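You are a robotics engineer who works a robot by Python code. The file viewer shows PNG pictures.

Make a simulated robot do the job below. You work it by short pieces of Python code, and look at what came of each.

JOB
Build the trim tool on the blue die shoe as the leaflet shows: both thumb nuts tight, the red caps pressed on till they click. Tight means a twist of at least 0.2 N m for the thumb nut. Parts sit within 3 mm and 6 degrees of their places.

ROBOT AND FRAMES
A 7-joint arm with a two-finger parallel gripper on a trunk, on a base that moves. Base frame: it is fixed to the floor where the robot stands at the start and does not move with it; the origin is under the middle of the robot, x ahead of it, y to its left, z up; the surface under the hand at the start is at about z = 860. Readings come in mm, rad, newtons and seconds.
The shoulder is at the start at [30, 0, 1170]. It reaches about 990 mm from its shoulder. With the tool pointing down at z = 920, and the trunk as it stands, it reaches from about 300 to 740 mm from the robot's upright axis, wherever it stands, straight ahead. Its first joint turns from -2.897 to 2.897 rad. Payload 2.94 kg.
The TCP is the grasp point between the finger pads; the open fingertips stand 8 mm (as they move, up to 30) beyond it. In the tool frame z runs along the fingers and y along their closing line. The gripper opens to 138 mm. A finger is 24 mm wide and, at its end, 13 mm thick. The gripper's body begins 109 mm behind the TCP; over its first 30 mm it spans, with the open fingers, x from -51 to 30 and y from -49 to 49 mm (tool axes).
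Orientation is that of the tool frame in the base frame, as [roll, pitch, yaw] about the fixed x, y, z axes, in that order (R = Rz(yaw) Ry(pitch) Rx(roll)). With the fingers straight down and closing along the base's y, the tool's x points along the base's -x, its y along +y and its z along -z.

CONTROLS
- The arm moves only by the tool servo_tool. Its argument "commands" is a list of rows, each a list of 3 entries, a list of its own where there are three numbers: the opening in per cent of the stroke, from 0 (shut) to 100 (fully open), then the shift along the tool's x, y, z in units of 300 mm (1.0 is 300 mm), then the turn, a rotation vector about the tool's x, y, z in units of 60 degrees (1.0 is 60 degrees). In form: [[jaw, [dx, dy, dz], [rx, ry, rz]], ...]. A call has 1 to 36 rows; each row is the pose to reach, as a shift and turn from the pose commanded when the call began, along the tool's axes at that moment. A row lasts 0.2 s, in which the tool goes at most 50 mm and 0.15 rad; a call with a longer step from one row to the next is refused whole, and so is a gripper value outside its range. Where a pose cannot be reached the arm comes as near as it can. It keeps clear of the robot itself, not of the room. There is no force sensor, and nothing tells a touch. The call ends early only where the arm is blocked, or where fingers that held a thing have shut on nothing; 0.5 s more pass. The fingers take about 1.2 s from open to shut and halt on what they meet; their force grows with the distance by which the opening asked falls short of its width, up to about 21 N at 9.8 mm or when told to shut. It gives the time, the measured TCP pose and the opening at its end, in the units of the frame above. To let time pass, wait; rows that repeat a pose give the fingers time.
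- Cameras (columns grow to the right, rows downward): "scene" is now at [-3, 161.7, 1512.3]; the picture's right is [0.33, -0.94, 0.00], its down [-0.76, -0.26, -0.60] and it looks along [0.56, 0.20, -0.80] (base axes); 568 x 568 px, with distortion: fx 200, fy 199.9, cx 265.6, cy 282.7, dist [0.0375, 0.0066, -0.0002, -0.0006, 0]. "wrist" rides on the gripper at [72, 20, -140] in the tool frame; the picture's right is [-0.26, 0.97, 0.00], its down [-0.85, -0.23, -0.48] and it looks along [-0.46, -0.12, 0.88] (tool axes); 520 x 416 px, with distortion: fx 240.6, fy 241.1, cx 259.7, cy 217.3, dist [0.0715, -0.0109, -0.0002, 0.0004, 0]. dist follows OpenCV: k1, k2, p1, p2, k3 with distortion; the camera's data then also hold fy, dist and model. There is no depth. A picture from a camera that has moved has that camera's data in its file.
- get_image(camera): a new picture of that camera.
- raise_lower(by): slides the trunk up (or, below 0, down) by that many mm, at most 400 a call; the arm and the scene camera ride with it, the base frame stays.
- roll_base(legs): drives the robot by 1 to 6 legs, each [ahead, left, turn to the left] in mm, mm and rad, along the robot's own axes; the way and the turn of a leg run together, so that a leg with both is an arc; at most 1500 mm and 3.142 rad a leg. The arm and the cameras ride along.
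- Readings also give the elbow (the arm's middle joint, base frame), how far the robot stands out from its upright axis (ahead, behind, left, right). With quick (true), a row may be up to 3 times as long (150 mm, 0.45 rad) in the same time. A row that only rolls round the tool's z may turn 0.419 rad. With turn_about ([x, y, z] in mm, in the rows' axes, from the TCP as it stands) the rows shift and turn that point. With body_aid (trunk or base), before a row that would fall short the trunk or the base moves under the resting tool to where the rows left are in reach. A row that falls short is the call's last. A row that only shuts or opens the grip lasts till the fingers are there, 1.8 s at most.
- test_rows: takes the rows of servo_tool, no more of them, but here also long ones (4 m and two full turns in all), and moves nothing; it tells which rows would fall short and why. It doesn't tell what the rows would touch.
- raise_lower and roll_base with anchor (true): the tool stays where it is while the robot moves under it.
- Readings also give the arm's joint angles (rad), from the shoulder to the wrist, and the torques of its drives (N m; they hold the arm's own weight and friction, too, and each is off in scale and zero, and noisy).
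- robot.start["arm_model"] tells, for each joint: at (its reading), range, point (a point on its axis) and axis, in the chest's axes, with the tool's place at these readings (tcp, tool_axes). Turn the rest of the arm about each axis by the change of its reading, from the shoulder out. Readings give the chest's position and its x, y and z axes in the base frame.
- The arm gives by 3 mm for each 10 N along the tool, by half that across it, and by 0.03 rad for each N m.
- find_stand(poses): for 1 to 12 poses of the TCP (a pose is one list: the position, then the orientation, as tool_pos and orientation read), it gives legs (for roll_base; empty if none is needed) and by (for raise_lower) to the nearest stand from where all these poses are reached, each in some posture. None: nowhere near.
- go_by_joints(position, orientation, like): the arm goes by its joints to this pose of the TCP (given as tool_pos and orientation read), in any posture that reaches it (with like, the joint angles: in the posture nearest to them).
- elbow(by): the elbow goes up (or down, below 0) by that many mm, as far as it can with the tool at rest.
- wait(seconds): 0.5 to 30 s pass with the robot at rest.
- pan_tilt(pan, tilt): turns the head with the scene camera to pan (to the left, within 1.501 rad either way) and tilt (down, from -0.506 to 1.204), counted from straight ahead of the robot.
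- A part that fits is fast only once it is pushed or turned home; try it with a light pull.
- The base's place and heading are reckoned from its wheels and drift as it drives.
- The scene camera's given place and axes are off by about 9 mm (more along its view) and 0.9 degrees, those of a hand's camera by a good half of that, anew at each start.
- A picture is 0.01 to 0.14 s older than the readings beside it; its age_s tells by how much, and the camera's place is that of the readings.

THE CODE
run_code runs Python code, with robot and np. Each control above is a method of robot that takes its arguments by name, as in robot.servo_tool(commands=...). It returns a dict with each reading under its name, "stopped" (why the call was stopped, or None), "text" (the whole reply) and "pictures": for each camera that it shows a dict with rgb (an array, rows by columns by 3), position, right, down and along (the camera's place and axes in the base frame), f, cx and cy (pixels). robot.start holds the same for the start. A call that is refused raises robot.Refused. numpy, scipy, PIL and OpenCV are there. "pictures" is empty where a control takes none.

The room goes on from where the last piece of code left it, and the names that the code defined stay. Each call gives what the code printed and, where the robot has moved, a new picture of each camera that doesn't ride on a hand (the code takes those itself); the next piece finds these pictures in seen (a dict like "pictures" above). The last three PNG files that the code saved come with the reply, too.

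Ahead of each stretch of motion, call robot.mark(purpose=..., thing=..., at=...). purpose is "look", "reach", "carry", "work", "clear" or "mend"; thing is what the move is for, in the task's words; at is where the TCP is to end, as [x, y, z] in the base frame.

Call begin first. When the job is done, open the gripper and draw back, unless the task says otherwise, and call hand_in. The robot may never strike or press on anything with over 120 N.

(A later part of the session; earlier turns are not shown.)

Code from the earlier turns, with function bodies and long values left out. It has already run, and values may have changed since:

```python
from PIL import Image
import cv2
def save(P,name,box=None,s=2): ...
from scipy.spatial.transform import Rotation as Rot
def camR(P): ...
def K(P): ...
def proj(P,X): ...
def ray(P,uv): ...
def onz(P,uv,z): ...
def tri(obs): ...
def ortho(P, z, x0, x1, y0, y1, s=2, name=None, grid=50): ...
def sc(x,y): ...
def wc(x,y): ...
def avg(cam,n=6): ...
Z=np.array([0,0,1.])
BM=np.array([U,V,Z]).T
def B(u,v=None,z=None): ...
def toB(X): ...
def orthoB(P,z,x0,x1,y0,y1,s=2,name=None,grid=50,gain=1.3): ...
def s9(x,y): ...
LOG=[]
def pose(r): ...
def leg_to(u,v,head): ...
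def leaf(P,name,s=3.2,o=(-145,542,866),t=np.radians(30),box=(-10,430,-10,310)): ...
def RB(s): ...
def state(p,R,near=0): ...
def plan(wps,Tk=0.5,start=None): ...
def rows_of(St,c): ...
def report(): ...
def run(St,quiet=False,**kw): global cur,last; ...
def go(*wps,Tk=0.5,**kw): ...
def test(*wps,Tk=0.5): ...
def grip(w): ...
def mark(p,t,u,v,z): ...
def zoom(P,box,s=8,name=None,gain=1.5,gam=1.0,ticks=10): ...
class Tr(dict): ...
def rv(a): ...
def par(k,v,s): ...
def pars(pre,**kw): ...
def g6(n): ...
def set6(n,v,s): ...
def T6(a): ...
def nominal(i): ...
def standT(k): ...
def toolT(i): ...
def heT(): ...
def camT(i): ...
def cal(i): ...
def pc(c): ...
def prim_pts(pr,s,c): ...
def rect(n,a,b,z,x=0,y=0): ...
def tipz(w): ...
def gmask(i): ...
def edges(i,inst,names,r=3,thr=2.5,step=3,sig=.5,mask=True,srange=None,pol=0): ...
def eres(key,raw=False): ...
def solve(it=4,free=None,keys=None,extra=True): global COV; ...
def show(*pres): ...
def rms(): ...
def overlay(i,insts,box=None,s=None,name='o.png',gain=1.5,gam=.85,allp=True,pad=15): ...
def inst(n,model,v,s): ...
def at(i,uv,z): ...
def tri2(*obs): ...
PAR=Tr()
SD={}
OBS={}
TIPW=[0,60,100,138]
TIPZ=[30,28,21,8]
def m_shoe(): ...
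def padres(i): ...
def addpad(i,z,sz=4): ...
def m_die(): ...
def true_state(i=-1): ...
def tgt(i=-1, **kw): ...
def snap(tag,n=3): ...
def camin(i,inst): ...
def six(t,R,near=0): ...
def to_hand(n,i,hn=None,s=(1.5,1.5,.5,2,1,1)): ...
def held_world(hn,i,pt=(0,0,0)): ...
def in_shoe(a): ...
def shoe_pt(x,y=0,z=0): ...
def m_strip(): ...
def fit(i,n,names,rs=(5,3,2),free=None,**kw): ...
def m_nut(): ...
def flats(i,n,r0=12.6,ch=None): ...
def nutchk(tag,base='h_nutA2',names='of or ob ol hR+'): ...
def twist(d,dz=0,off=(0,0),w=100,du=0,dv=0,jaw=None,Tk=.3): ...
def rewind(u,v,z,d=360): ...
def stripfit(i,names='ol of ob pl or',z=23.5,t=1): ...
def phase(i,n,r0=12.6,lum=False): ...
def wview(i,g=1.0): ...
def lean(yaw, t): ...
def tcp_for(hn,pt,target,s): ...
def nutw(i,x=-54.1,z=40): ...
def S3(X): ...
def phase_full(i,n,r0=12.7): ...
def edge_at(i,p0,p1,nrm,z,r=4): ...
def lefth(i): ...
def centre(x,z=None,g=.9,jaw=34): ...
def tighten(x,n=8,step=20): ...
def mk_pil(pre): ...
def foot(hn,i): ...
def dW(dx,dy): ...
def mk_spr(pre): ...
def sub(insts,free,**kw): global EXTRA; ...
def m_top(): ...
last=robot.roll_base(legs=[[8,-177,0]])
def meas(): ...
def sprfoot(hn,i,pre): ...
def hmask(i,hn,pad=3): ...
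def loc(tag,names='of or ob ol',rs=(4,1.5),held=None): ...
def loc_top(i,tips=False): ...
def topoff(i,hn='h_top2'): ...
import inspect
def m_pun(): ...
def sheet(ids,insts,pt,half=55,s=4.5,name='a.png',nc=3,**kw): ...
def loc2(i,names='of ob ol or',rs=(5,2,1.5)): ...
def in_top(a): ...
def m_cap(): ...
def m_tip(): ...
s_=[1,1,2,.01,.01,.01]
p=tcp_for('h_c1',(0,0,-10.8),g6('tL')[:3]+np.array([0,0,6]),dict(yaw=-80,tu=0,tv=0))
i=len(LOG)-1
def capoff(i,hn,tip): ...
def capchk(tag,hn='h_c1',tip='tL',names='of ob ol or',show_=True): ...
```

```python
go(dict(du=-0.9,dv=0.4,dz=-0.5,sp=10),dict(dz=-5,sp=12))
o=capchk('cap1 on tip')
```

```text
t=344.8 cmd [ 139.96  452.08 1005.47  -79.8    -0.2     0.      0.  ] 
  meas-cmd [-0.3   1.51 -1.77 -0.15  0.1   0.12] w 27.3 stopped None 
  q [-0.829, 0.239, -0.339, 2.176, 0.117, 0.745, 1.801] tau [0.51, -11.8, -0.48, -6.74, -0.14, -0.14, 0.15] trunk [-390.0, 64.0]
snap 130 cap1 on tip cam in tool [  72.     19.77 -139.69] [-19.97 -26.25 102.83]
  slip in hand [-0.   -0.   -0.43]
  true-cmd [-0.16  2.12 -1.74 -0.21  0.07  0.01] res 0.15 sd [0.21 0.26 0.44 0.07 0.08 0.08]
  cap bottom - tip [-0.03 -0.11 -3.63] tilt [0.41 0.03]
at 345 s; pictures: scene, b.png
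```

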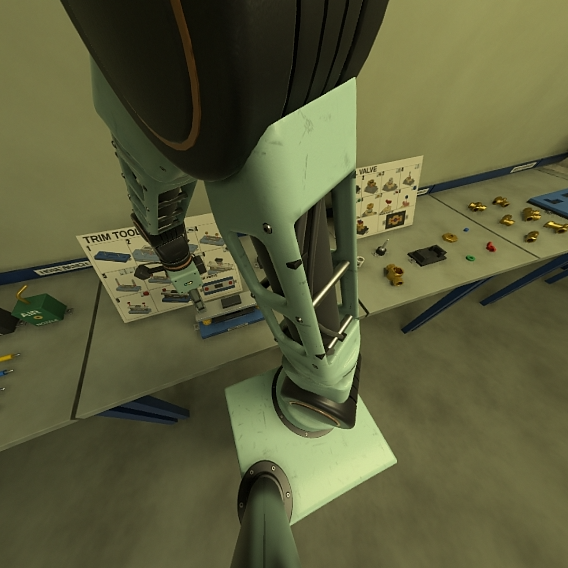

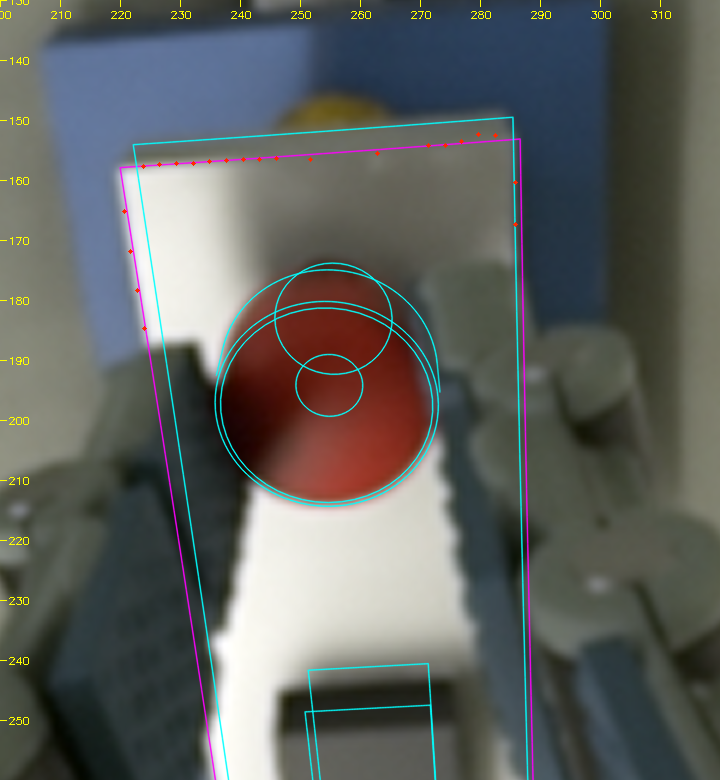

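```python
mark('work','red cap',139.8,454.3,999)
for dz in (-4,-4):
    go(dict(dz=dz,sp=12),Tk=0.2)
    o=capchk('cap1 press')
```

```text
t=345.6 cmd [ 139.96  452.08 1001.47  -79.8    -0.2     0.      0.  ] 
  meas-cmd [ 1.17  1.93 -0.47 -0.15  0.1   0.12] w 27.3 stopped None 
  q [-0.826, 0.243, -0.339, 2.183, 0.12, 0.735, 1.796] tau [0.28, -11.38, -0.56, -6.17, -0.18, -0.17, 0.12] trunk [-390.0, 64.0]
snap 131 cap1 press cam in tool [  72.82   20.   -140.39] [-19.97 -26.09 102.74]
  slip in hand [-0.   -0.   -0.49]
  true-cmd [ 0.77  1.76 -0.19 -0.2   0.08  0.08] res 0.17 sd [0.2  0.25 0.48 0.07 0.08 0.08]
  cap bottom - tip [ 0.86 -0.46 -6.08] tilt [0.43 0.09]
t=346.2 cmd [139.96 452.08 997.47 -79.8   -0.2    0.     0.  ] 
  meas-cmd [-0.07  1.7   2.03 -0.15  0.1   0.12] w 27.3 stopped None 
  q [-0.824, 0.248, -0.337, 2.183, 0.124, 0.731, 1.792] tau [0.68, -8.35, -0.22, -5.0, -0.3, -0.16, 0.11] trunk [-390.0, 64.0]
snap 132 cap1 press cam in tool [  71.18   19.32 -139.79] [-19.9  -26.04 102.77]
  slip in hand [ 0.   -0.   -0.43]
  true-cmd [ 0.77  1.69  2.03 -0.19  0.09  0.11] res 0.14 sd [0.2  0.26 0.48 0.07 0.08 0.08]
  cap bottom - tip [ 0.84 -0.52 -7.86] tilt [0.43 0.13]
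at 346 s; pictures: scene, b.png
```

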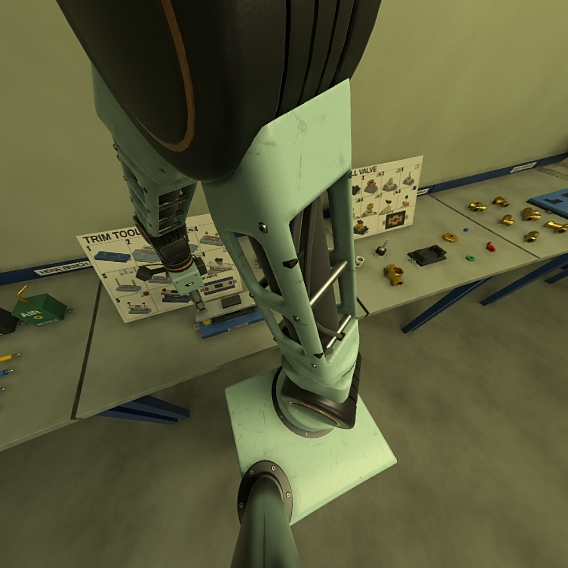

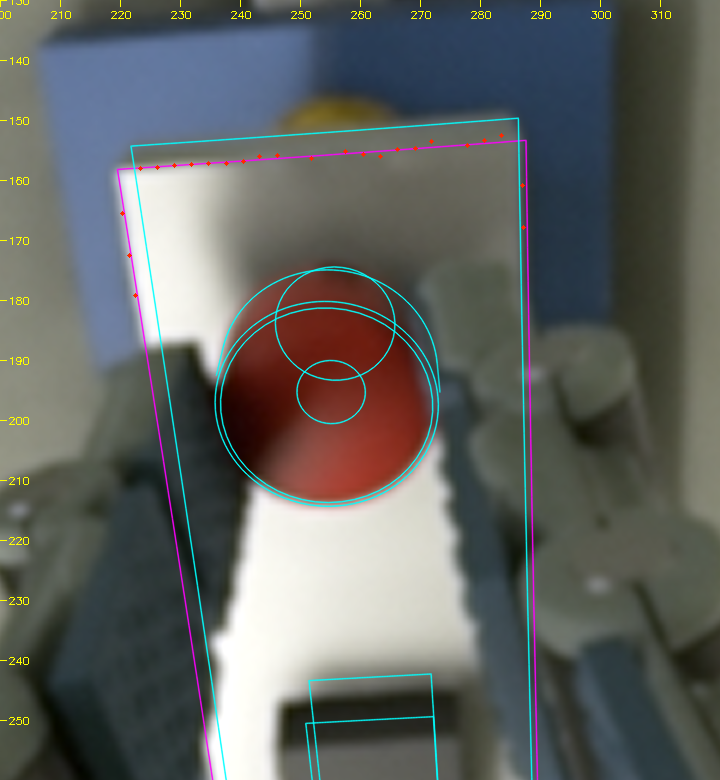

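```python
go(dict(dz=-4,sp=12),Tk=0.2)
o=capchk('cap1 press')
```

```text
t=347.2 cmd [139.96 452.08 993.47 -79.8   -0.2    0.     0.  ] 
  meas-cmd [ 0.18  2.81  5.63 -0.04  0.2   0.26] w 27.3 stopped None 
  q [-0.822, 0.253, -0.335, 2.183, 0.127, 0.723, 1.789] tau [1.07, -6.38, 0.0, -4.1, -0.2, -0.44, 0.07] trunk [-390.0, 64.0]
snap 133 cap1 press cam in tool [  72.03   18.62 -139.1 ] [-20.04 -26.2  102.79]
  slip in hand [ 0.01 -0.    1.57]
  true-cmd [ 0.05  2.48  5.1  -0.09  0.19  0.17] res 0.15 sd [0.21 0.26 0.47 0.07 0.08 0.08]
  cap bottom - tip [ 0.08  0.33 -8.79] tilt [0.54 0.19]
at 347 s; pictures: scene, b.png
```

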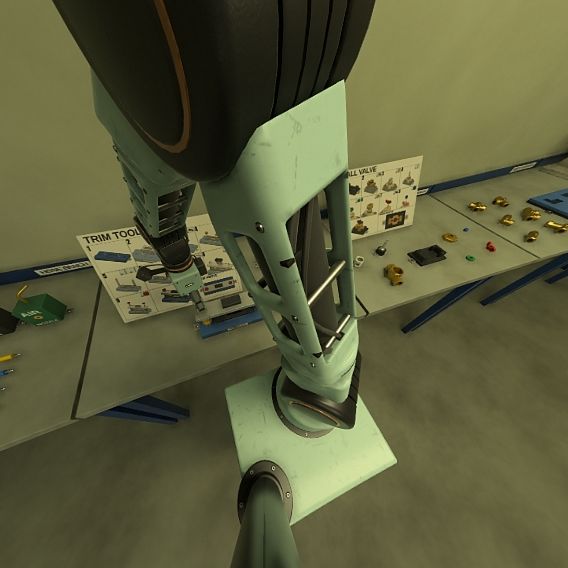

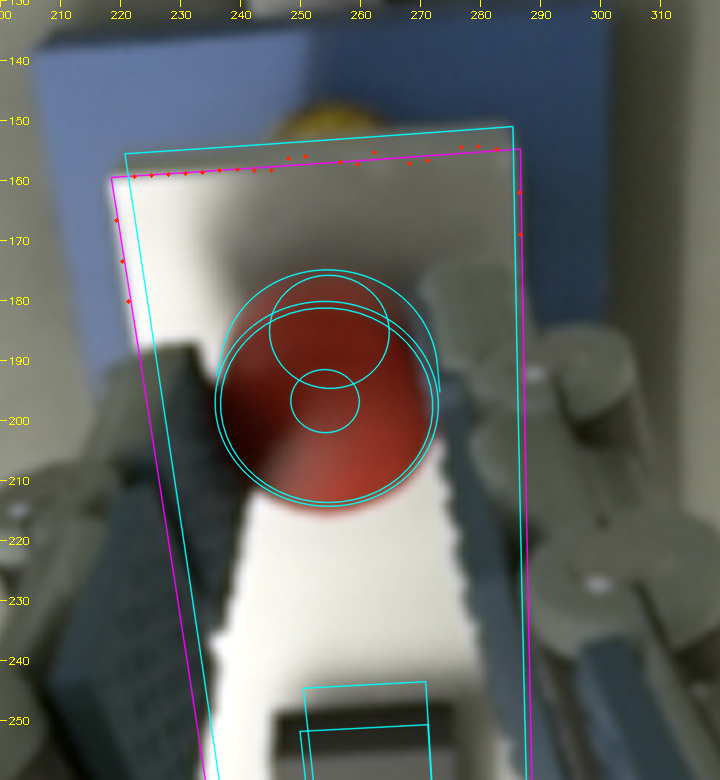

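```python
go(dict(z=1002.8,sp=20),Tk=0.2)
o=capchk('cap1 pull')
```

```text
t=348.3 cmd [ 139.96  452.08 1002.8   -79.8    -0.2     0.      0.  ] 
  meas-cmd [ 0.8   1.12 -3.1  -0.15  0.1   0.12] w 27.3 stopped None 
  q [-0.826, 0.243, -0.337, 2.183, 0.12, 0.733, 1.798] tau [-0.12, -12.4, -0.57, -7.56, -0.3, 0.21, 0.13] trunk [-390.0, 64.0]
snap 134 cap1 pull cam in tool [  72.1    19.94 -141.19] [-20.09 -26.08 102.91]
  slip in hand [ 0.   -0.    1.76]
  true-cmd [ 0.38  1.74 -2.64 -0.23  0.16  0.06] res 0.09 sd [0.2  0.26 0.48 0.07 0.08 0.08]
  cap bottom - tip [ 0.48 -0.43 -7.2 ] tilt [0.5  0.08]
at 348 s; pictures: scene, b.png
```

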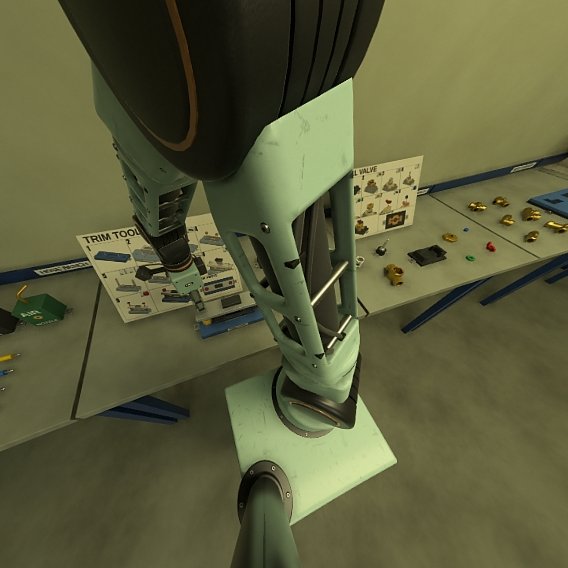

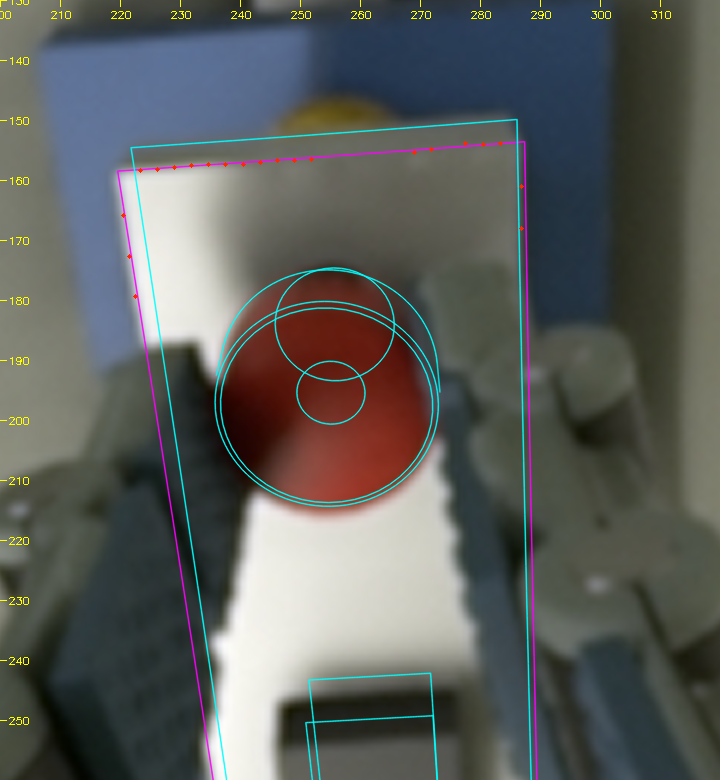

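```python
from scipy.optimize import least_squares
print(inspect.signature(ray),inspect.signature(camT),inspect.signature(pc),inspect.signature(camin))
def rays(i,uv):
    c,R=camT(i);Pc=cal(i)
    Km=np.array([[Pc['f'],0,Pc['cx']],[0,Pc['fy'],Pc['cy']],[0,0,1.]])
    n=cv2.undistortPoints(np.array(uv,np.float64).reshape(-1,1,2),Km,np.array(Pc['dist'],float))[:,0]
    return c,R,np.c_[n,np.ones(len(n))]@R.T
c,R_,d=rays(130,[[255,200]]);print(c,d,pc((d*100)@R_))
LP0=np.array([83,554,860.]);LN=np.cross([421,-12,0],[4,155,270]);LN=LN/np.linalg.norm(LN)
def gray(i):
    g=LOG[i]['rgb'].astype(np.float32).mean(2);g=np.log(g+10);g=g-cv2.GaussianBlur(g,(0,0),6);return np.clip(128+g*160,0,255).astype(np.uint8)
def relpose(i0,ids,regions):
    g0=gray(i0);UV=[];XX=[]
    for poly,(p0,nrm) in regions:
        m=np.zeros(g0.shape,np.uint8);cv2.fillPoly(m,[np.array(poly,np.int32)],255)
        uv=cv2.goodFeaturesToTrack(g0,150,0.03,6,mask=m)
        if uv is None: continue
        uv=uv[:,0];c,R,d=rays(i0,uv);t=((np.array(p0)-c)@nrm)/(d@np.array(nrm,float));UV.append(uv);XX.append(c+d*t[:,None])
    UV=np.vstack(UV).astype(np.float32);XX=np.vstack(XX);c0,R0=camT(i0);pt,_=toolT(i0);pt=pt+[0,0,-28]
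    for i in ids:
        uv,st,_=cv2.calcOpticalFlowPyrLK(g0,gray(i),UV,None,winSize=(11,11),maxLevel=2);ok=st[:,0]>0
        def f(x):
            dR=Rot.from_rotvec(np.radians(x[3:])).as_matrix();c=pt+x[:3]+dR@(c0-pt);return (pc((XX[ok]-c)@(dR@R0))-uv[ok]).ravel()
        s=least_squares(f,np.zeros(6),loss='cauchy',f_scale=.2)
        print(i,LOG[i]['tag'],'d',s.x.round(2),'dcmd',(LOG[i]['cmd']-LOG[i0]['cmd'])[:3].round(2),'n',ok.sum(),'res',np.median(abs(s.fun)).round(3))
regs=[([(355,10),(510,10),(510,370),(420,290),(345,235)],(LP0,LN)),([(205,100),(305,100),(305,142),(205,142)],((0,0,872),Z)),([(243,235),(278,235),(280,300),(248,300)],((0,0,958),Z)),([(240,305),(295,305),(295,338),(240,342)],((0,0,950),Z))]
relpose(130,(127,129,131,132,133,134),regs)
Image.fromarray(np.vstack([np.hstack([zoom(LOG[k],(220,160,290,225),7,gain=1.8) for k in ks]) for ks in ((129,130,131),(132,133,134))])).save('a.png')
```

```text
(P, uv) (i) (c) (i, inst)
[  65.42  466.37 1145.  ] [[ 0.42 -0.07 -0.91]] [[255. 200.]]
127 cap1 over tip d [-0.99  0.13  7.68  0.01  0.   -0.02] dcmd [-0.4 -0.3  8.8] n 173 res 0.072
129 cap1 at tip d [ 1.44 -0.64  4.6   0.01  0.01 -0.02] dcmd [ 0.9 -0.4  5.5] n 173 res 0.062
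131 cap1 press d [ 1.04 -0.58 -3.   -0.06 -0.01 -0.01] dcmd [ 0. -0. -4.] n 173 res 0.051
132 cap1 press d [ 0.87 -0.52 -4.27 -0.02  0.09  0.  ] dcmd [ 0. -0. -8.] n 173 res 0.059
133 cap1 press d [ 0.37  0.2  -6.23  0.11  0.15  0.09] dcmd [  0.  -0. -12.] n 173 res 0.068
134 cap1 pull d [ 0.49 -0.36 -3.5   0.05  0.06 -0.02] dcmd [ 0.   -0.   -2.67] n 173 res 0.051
at 348 s; pictures: a.png
```

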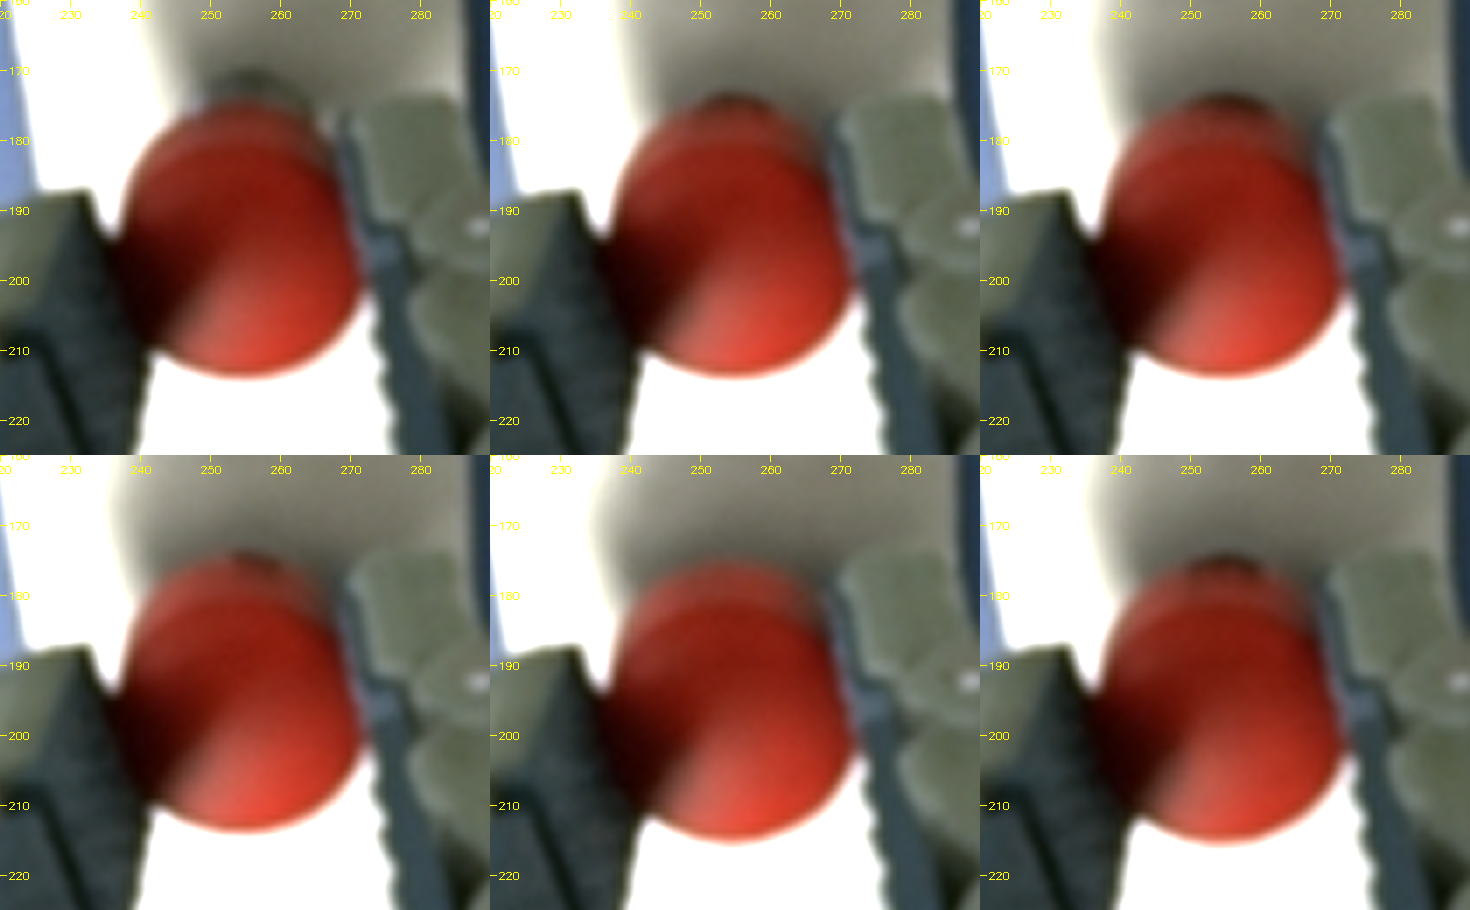

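```python
go(dict(z=999.8,sp=15),Tk=0.2)
o=capchk('cap1 back')
relpose(130,(132,133,134,135),regs)
```

```text
t=348.8 cmd [139.96 452.08 999.8  -79.8   -0.2    0.     0.  ] 
  meas-cmd [ 0.21  1.67 -1.2  -0.15  0.1   0.12] w 27.3 stopped None 
  q [-0.824, 0.25, -0.335, 2.183, 0.122, 0.728, 1.796] tau [0.79, -12.18, -0.35, -6.88, -0.25, -0.05, 0.12] trunk [-390.0, 64.0]
snap 135 cap1 back cam in tool [  72.97   19.46 -139.49] [-19.91 -26.14 102.77]
  slip in hand [ 0.   -0.    1.76]
  true-cmd [-0.12  2.   -1.5  -0.18  0.07  0.08] res 0.13 sd [0.21 0.26 0.48 0.07 0.08 0.08]
  cap bottom - tip [-0.03 -0.22 -9.06] tilt [0.42 0.1 ]
132 cap1 press d [ 0.87 -0.52 -4.27 -0.02  0.09  0.  ] dcmd [ 0. -0. -8.] n 173 res 0.059
133 cap1 press d [ 0.37  0.2  -6.23  0.11  0.15  0.09] dcmd [  0.  -0. -12.] n 173 res 0.068
134 cap1 pull d [ 0.49 -0.36 -3.5   0.05  0.06 -0.02] dcmd [ 0.   -0.   -2.67] n 173 res 0.051
135 cap1 back d [ 0.36 -0.17 -6.15 -0.02  0.    0.01] dcmd [ 0.   -0.   -5.67] n 172 res 0.066
at 349 s; pictures: scene, b.png
```

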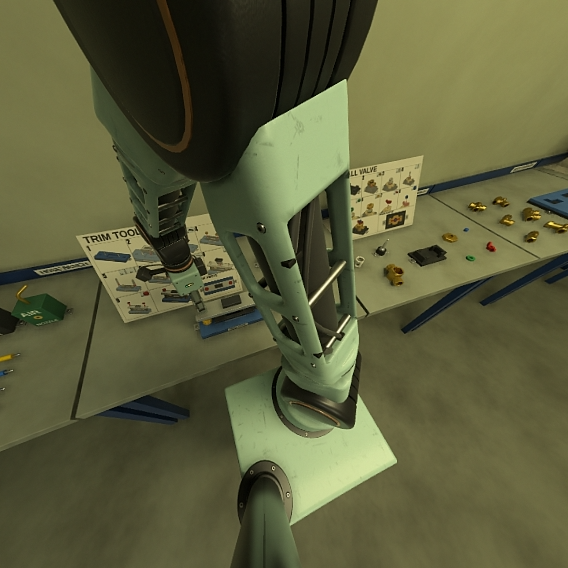

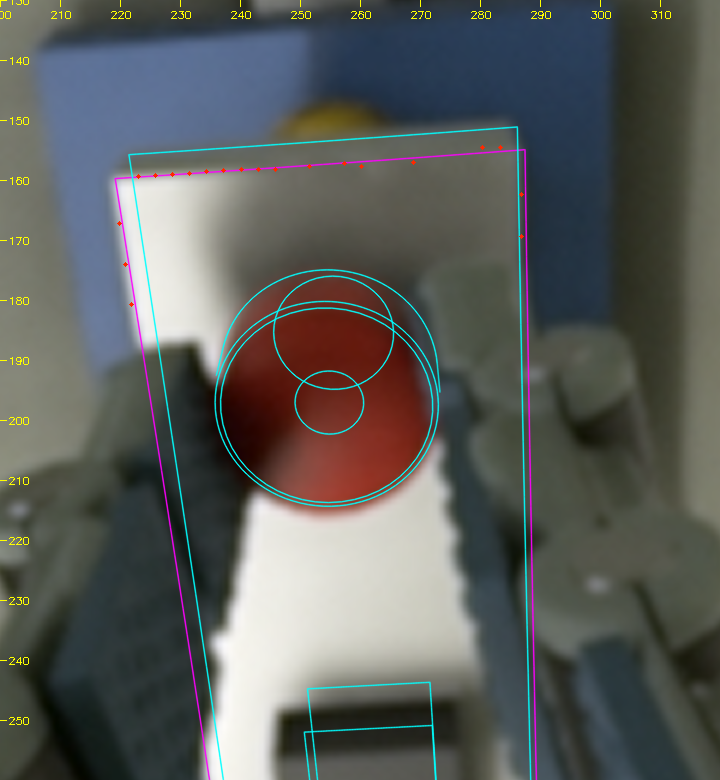

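```python
i=125;w=LOG[i]['w']
zoom(LOG[i],(185,160,325,265),8,'a.png',gain=1.8)
p,Rt=toolT(i)
def intool(i,uv,y):
    p,Rt=toolT(i);c,R,d=rays(i,[uv]);c=Rt.T@(c-p);d=Rt.T@d[0];return c+d*(y-c[1])/d[1]
for uv in ((219.5,190),(231,215),(224,238),(213,213)): print(uv,intool(i,uv,-w/2))
print(TIPW,TIPZ);print({k:round(v,2) for k,v in PAR.items() if k.startswith('pad') or k.startswith('F.')})
print(robot.start['arm_model'])
zoom(seen['scene'],(130,200,290,350),6,'b.png');print(toB(np.array(seen['scene']['position'])))
print(last['elbow'],toB(np.array(last['elbow'])))
```

```text
(219.5, 190) [ 13.7  -22.85  24.11]
(231, 215) [-10.46 -22.85  28.45]
(224, 238) [ -8.04 -22.85  -7.94]
(213, 213) [ 11.68 -22.85  -8.4 ]
[0, 60, 100, 138] [30, 28, 21, 8]
{'F.x': np.float64(11.97), 'F.x2': np.float64(11.3), 'F.l': np.float64(33.36), 'F.dy': np.float64(0.49), 'F.dy2': np.float64(1.32), 'F.w2': np.float64(0.05), 'F.z2': np.float64(8.98), 'F.w3': np.float64(0.03), 'F.z3': np.float64(23.14), 'F.w4': np.float64(0.07), 'F.z4': np.float64(29.22)}
{'at': [-0.63303, 0.07138, -0.02147, 1.74673, 0.00157, 1.32348, 0.61121], 'range': [[-2.86234, 2.86234], [-1.46608, 2.05949], [-2.56563, 2.56563], [0.03491, 2.56563], [-2.86234, 2.86234], [-2.00713, 2.00713], [-3.00197, 3.00197]], 'point': [[30.0, 0.0, -140.0], [30.0, 0.0, 0.0], [36.2, 4.6, 107.7], [78.7, 34.8, 356.6], [174.4, 102.0, 362.4], [363.4, 234.4, 304.1], [363.4, 234.4, 234.1]], 'axis': [[0.0, 0.0, -1.0], [-0.5916, 0.8063, 0.0], [0.0575, 0.0422, 0.9975], [-0.5742, 0.8187, -0.0015], [0.794, 0.5565, -0.2447], [-0.5739, 0.8189, 0.0], [0.0, 0.0, -1.0]], 'slides': [False, False, False, False, False, False, False], 'tcp': [363.4, 234.4, 32.1], 'tool_axes': [[-1.0, 0.0, 0.0], [0.0, 1.0, 0.0], [0.0, 0.0, -1.0]]}
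[ 218.76   95.7  1512.  ]
[327.9, 14.1, 1509.5] [ 244.81  218.6  1509.5 ]
at 349 s; pictures: a.png, b.png
```

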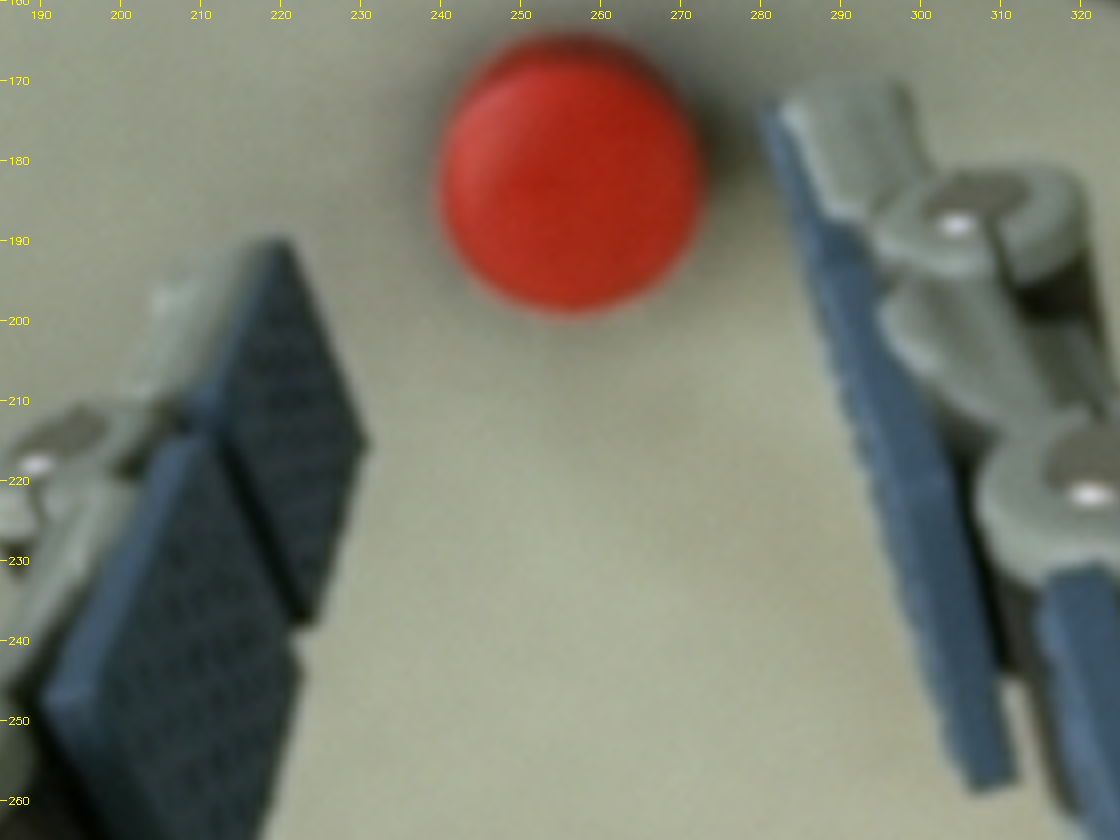

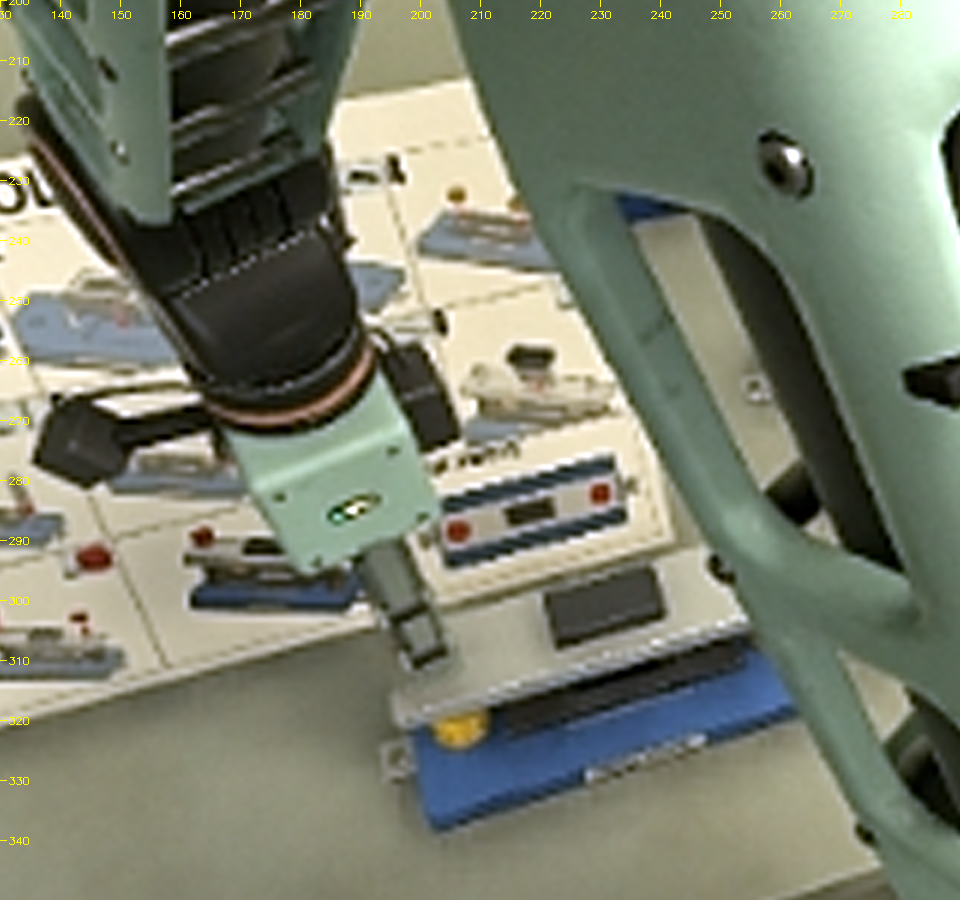

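```python
P=seen['scene']
for uv in ((340,242),(412,224)): print(toB(onz(P,np.array(uv),860)))
W1=[dict(z=1035),dict(u=330,v=450,z=1035,yaw=-25,tu=0),dict(u=415,v=520,z=1020,yaw=15,tv=5),dict(u=400,v=720,z=975,yaw=70,tv=22),dict(u=330,v=781,z=945,yaw=90,tv=36)]
test(*W1)
test(*W1,dict(u=250,z=915,tv=42),dict(u=222,z=892))
print(len(plan(W1)))
def solveq(st,q0):
    A=robot.start['arm_model'];at_=np.array(A['at']);pts=np.array(A['point']);ax=np.array(A['axis'])
    cp=np.array(last['chest position']);ca=np.array(last['chest axes']).T
    def fk(q):
        R=np.eye(3);t=np.zeros(3);out=[]
        for k in range(7):
            out.append(R@pts[k]+t);Rk=Rot.from_rotvec(ax[k]*(q[k]-at_[k])).as_matrix();t=t+R@(pts[k]-Rk@pts[k]);R=R@Rk
        return [toB(cp+ca@o) for o in out],toB(cp+ca@(R@A['tcp']+t)),BM.T@ca@R@np.array(A['tool_axes']).T
    def f(q):
        o,p,R=fk(q);return np.r_[p-st[:3],200*Rot.from_matrix(R@RB(st).T).as_rotvec(),0.3*(q-q0)]
    s=least_squares(f,q0);return s.x,fk(s.x)[0],abs(s.fun[:6]).max()
q=np.array(last['joint angles'])
St=plan(W1+[dict(u=250,z=915,tv=42),dict(u=222,z=892),dict(u=250,z=915),dict(u=345,z=960,v=760),dict(u=390,v=640,z=1000),dict(u=380,v=480,z=1030),dict(u=339,v=449,z=1000),dict(u=150,z=1000)])
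for k,st in enumerate(St):
    q,o,e=solveq(st,q)
    if k%2==0: print(st[:6].round(),q.round(2),'elb',o[3].round(),'wr',o[5].round(),round(e,1))
```

```text
[806.56 651.02 860.  ]
[1212.66  634.94  860.  ]
27 rows: every row is in reach
29 rows: every row is in reach
27
[ 140.  452. 1008.  -80.   -0.    0.] [-0.83  0.23 -0.33  2.18  0.11  0.75  1.81] elb [ 250.  214. 1513.] wr [ 140.  453. 1280.] 0.0
[ 164.  452. 1033.  -73.   -0.    0.] [-0.8   0.15 -0.35  2.19  0.07  0.82  1.66] elb [ 274.  197. 1521.] wr [ 164.  453. 1305.] 0.0
[ 217.  451. 1035.  -58.   -0.    0.] [-0.7   0.1  -0.38  2.25  0.05  0.81  1.28] elb [ 294.  187. 1525.] wr [ 217.  452. 1307.] 0.0
[ 270.  451. 1035.  -42.   -0.    0.] [-0.61  0.06 -0.44  2.29  0.04  0.8   0.87] elb [ 309.  180. 1527.] wr [ 270.  451. 1307.] 0.0
[ 321.  453. 1034.  -27.   -0.    0.] [-0.51  0.06 -0.5   2.3   0.04  0.79  0.44] elb [ 317.  180. 1528.] wr [ 322.  453. 1306.] 0.0
[ 358.  473. 1030.  -12.    0.    2.] [-0.38  0.13 -0.52  2.24  0.13  0.8  -0.03] elb [ 314.  205. 1523.] wr [ 366.  473. 1302.] 0.0
[ 391.  500. 1024.    4.    0.    4.] [-0.24  0.23 -0.49  2.14  0.23  0.83 -0.47] elb [ 317.  240. 1514.] wr [ 408.  500. 1296.] 0.0
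[ 412.  535. 1017.   19.    0.    6.] [-0.09  0.34 -0.42  2.01  0.31  0.88 -0.85] elb [ 328.  279. 1499.] wr [ 442.  535. 1287.] 0.0
[ 410.  587. 1005.   33.    0.   11.] [ 0.03  0.48 -0.31  1.82  0.4   0.96 -1.15] elb [ 344.  324. 1474.] wr [ 460.  587. 1272.] 0.0
[406. 641. 993.  48.   0.  15.] [ 0.13  0.63 -0.21  1.61  0.44  1.04 -1.4 ] elb [ 366.  364. 1441.] wr [ 477.  641. 1255.] 0.0
[401. 694. 981.  63.   0.  20.] [ 0.2   0.79 -0.12  1.37  0.46  1.14 -1.62] elb [ 389.  400. 1399.] wr [ 494.  694. 1237.] 0.0
[377. 740. 965.  76.   0.  27.] [ 0.26  0.95 -0.02  1.13  0.49  1.24 -1.82] elb [ 409.  430. 1350.] wr [ 499.  740. 1209.] 0.0
[329. 773. 945.  87.   0.  35.] [ 0.27  1.11  0.08  0.94  0.54  1.29 -1.97] elb [ 416.  454. 1298.] wr [ 485.  773. 1168.] 0.0
[260. 781. 916.  90.   0.  41.] [ 0.23  1.18  0.15  0.94  0.6   1.22 -2.01] elb [ 403.  466. 1274.] wr [ 438.  781. 1122.] 0.0
[255. 778. 915.  90.   0.  42.] [ 0.23  1.18  0.16  0.96  0.61  1.22 -2.02] elb [ 404.  465. 1274.] wr [ 437.  778. 1117.] 0.0
[322. 761. 950.  90.   0.  42.] [ 0.33  1.12  0.15  0.99  0.59  1.31 -2.07] elb [ 435.  448. 1297.] wr [ 504.  761. 1152.] 0.0
[365. 706. 978.  90.   0.  42.] [ 0.44  0.95  0.14  1.23  0.59  1.3  -2.18] elb [ 457.  413. 1351.] wr [ 547.  706. 1180.] 0.0
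[ 386.  631. 1000.   90.    0.   42.] [ 0.53  0.76  0.14  1.53  0.59  1.25 -2.31] elb [ 463.  364. 1407.] wr [ 568.  631. 1203.] 0.0
[ 384.  550. 1017.   90.    0.   42.] [ 0.61  0.58  0.13  1.83  0.6   1.21 -2.42] elb [ 453.  314. 1453.] wr [ 566.  550. 1219.] 0.0
[ 367.  478. 1018.   90.    0.   42.] [ 0.66  0.43  0.12  2.08  0.62  1.15 -2.53] elb [ 436.  273. 1483.] wr [ 549.  478. 1221.] 0.0
[ 304.  450. 1001.   90.    0.   42.] [ 0.61  0.37  0.18  2.27  0.72  1.   -2.57] elb [ 416.  264. 1493.] wr [ 486.  450. 1203.] 0.0
[ 222.  449. 1000.   90.    0.   42.] [ 0.49  0.33  0.29  2.37  0.87  0.86 -2.51] elb [ 389.  262. 1500.] wr [ 404.  449. 1202.] 0.0
[ 159.  449. 1000.   90.    0.   42.] [ 0.39  0.32  0.38  2.39  1.    0.76 -2.46] elb [ 370.  266. 1501.] wr [ 341.  449. 1202.] 0.0
at 349 s; pictures: scene
```

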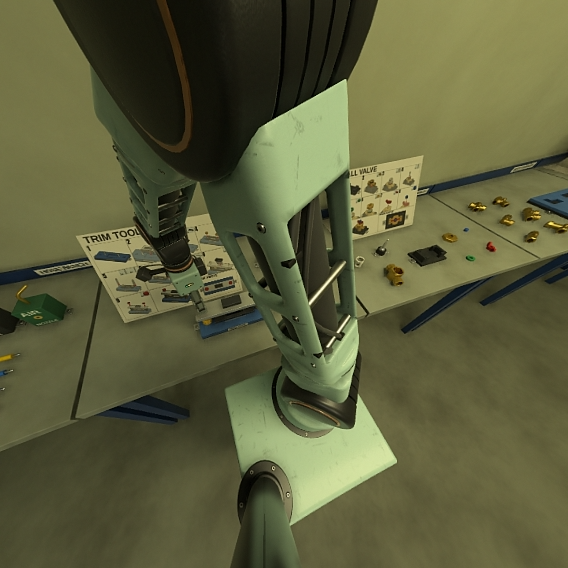

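```python
mark('clear','red cap',140,454,1035)
grip(44)
snap('cap1 released');k1=len(LOG)-1
mark('reach','second red cap',222,783,892)
W1=[dict(z=1035),dict(u=320,v=455,z=1035,yaw=-25,tu=0),dict(u=405,v=530,z=1020,yaw=15,tv=5),dict(u=395,v=720,z=975,yaw=70,tv=22),dict(u=325,v=780,z=942,yaw=90,tv=38)]
go(*W1)
print('elbow',toB(np.array(last['elbow'])))
snap('toward cap2');i=len(LOG)-1
overlay(i,'c2',(0,0,520,416),2.5,'a.png')
zoom(LOG[k1],(200,130,320,260),6,'b.png');
```

```text
t=349.6 cmd [139.96 452.08 999.8  -79.8   -0.2    0.    44.  ] 
  meas-cmd [ 0.47  2.14 -1.   -0.15  0.1   0.12] w 43.5 stopped None 
  q [-0.824, 0.25, -0.335, 2.183, 0.122, 0.728, 1.796] tau [0.27, -11.57, -0.09, -6.55, -0.23, -0.03, 0.15] trunk [-390.0, 64.0]
snap 136 cap1 released cam in tool [  72.38   18.41 -139.99] [-19.96 -26.19 102.72]
t=355.7 cmd [325. 780. 942.  90.   0.  38.  44.] 
  meas-cmd [ 2.3   4.03 -0.56 -0.1   0.04  0.13] w 43.5 stopped None 
  q [0.304, 1.185, 0.14, 0.833, 0.529, 1.34, -1.993] tau [0.58, -24.77, 1.98, -8.08, 0.61, 0.54, 0.12] trunk [-390.0, 64.0]
elbow [ 427.6   460.08 1272.6 ]
snap 137 toward cap2 cam in tool [  71.89   19.86 -138.58] [-19.81 -26.13 102.77]
at 356 s; pictures: scene, a.png, b.png
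```

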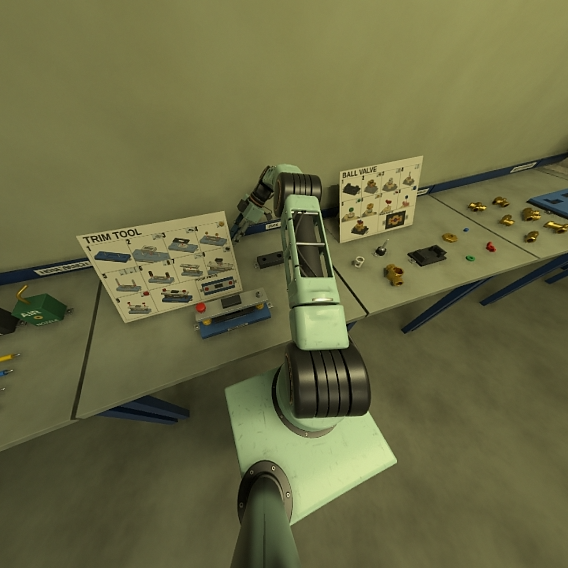

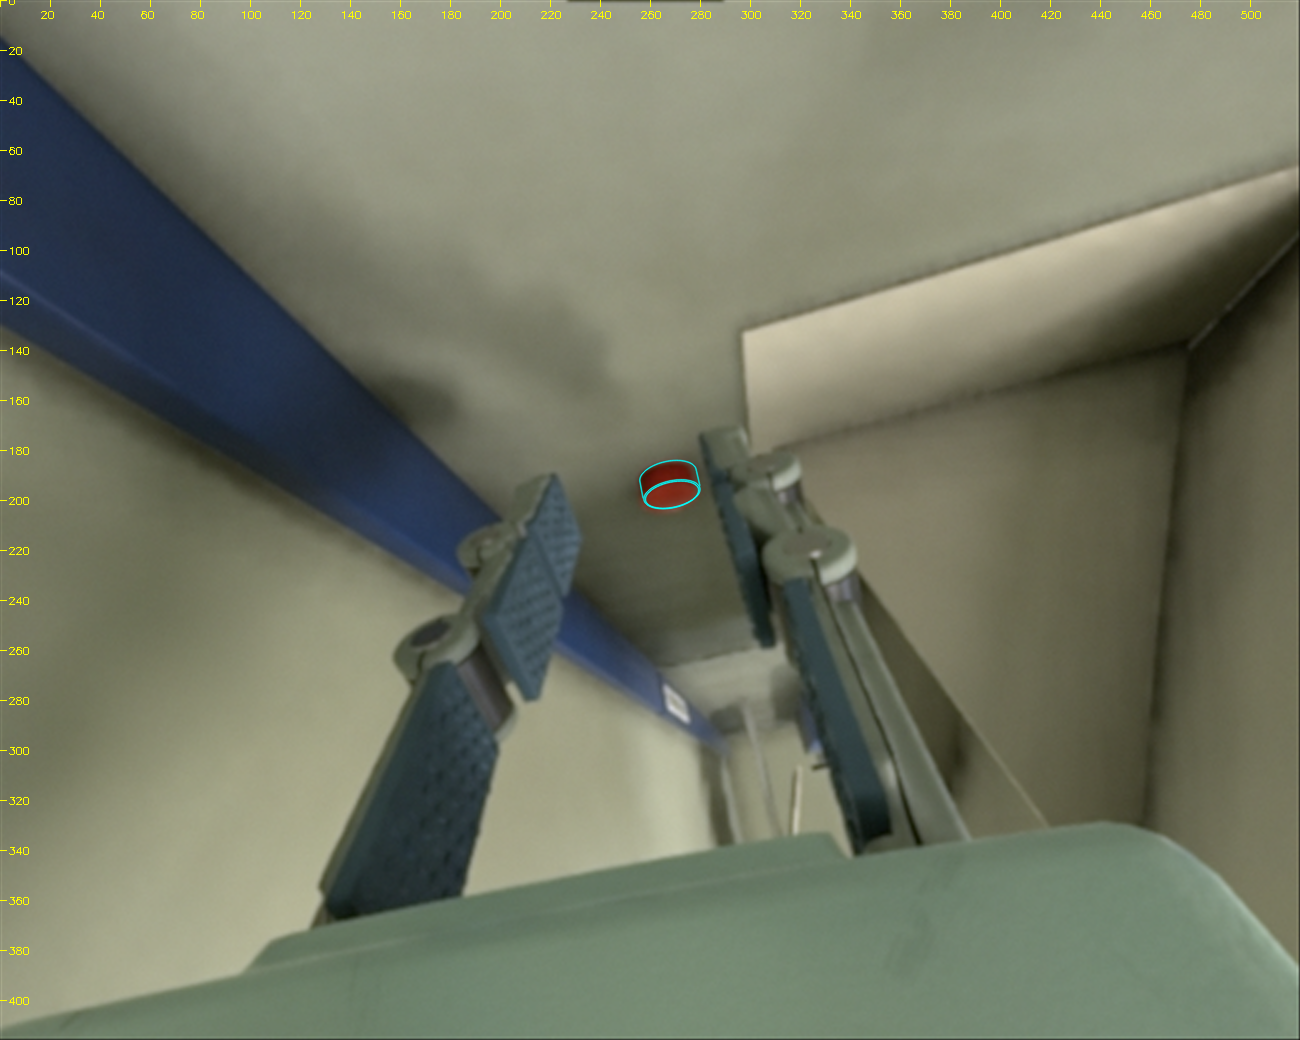

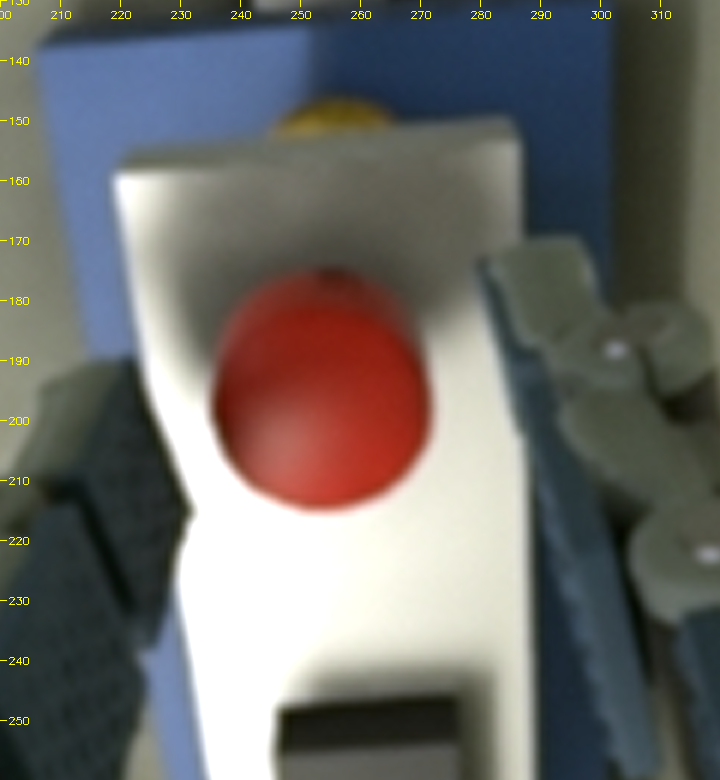

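```python
def loc_c(i,n='c2',names='tf bn tn sa sb'):
    for r in (4,2,1.5):
        edges(i,n,names,r,step=2,thr=1.5);solve(free=(f'v{i}.',),keys=[(i,n)],extra=False,rb=r*.6)
    print('  true',true_state(i),'true-cmd',true_state(i)-LOG[i]['cmd'][:6],np.round([SD[f'v{i}.{k}'] for k in range(6)],2))
loc_c(137)
go(dict(**tgt(u=262,v=783,z=920,tv=42,yaw=90),sp=150),dict(**tgt(u=234,v=783,z=906),sp=90))
print('elbow',toB(np.array(last['elbow'])))
snap('near cap2');i=len(LOG)-1;loc_c(i)
def corner(i,x=12,z=29.7):
    p,R=toolT(i);return p+R@np.array([x,0,z])
print('corner',corner(i))
overlay(i,'c2',(0,0,520,416),2.5,'a.png');overlay(i,'c2',(200,130,320,240),7,'b.png',gain=2)
```

```text
true [327.1  783.38 940.29  89.87   0.07  38.08] true-cmd [ 2.1   3.38 -1.71 -0.13  0.07  0.08] [0.44 0.26 0.31 0.08 0.08 0.08]
t=357.5 cmd [231.9  779.62 907.71  90.13   0.    41.92  44.  ] 
  meas-cmd [ 0.88  1.42 -0.32 -0.26  0.13 -0.12] w 43.5 stopped None 
  q [0.208, 1.192, 0.168, 0.963, 0.616, 1.185, -2.007] tau [0.39, -25.13, 2.8, -7.03, 0.82, 0.36, 0.11] trunk [-390.0, 64.0]
elbow [ 394.91  470.03 1272.  ]
snap 138 near cap2 cam in tool [  73.27   20.13 -140.4 ] [-19.9  -26.07 102.83]
  true [233.96 780.19 905.86  89.81   0.14  41.78] true-cmd [ 2.06  0.57 -1.85 -0.31  0.14 -0.14] [0.41 0.17 0.26 0.08 0.08 0.08]
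corner [223.12 780.23 875.72]
at 357 s; pictures: scene, a.png, b.png
```

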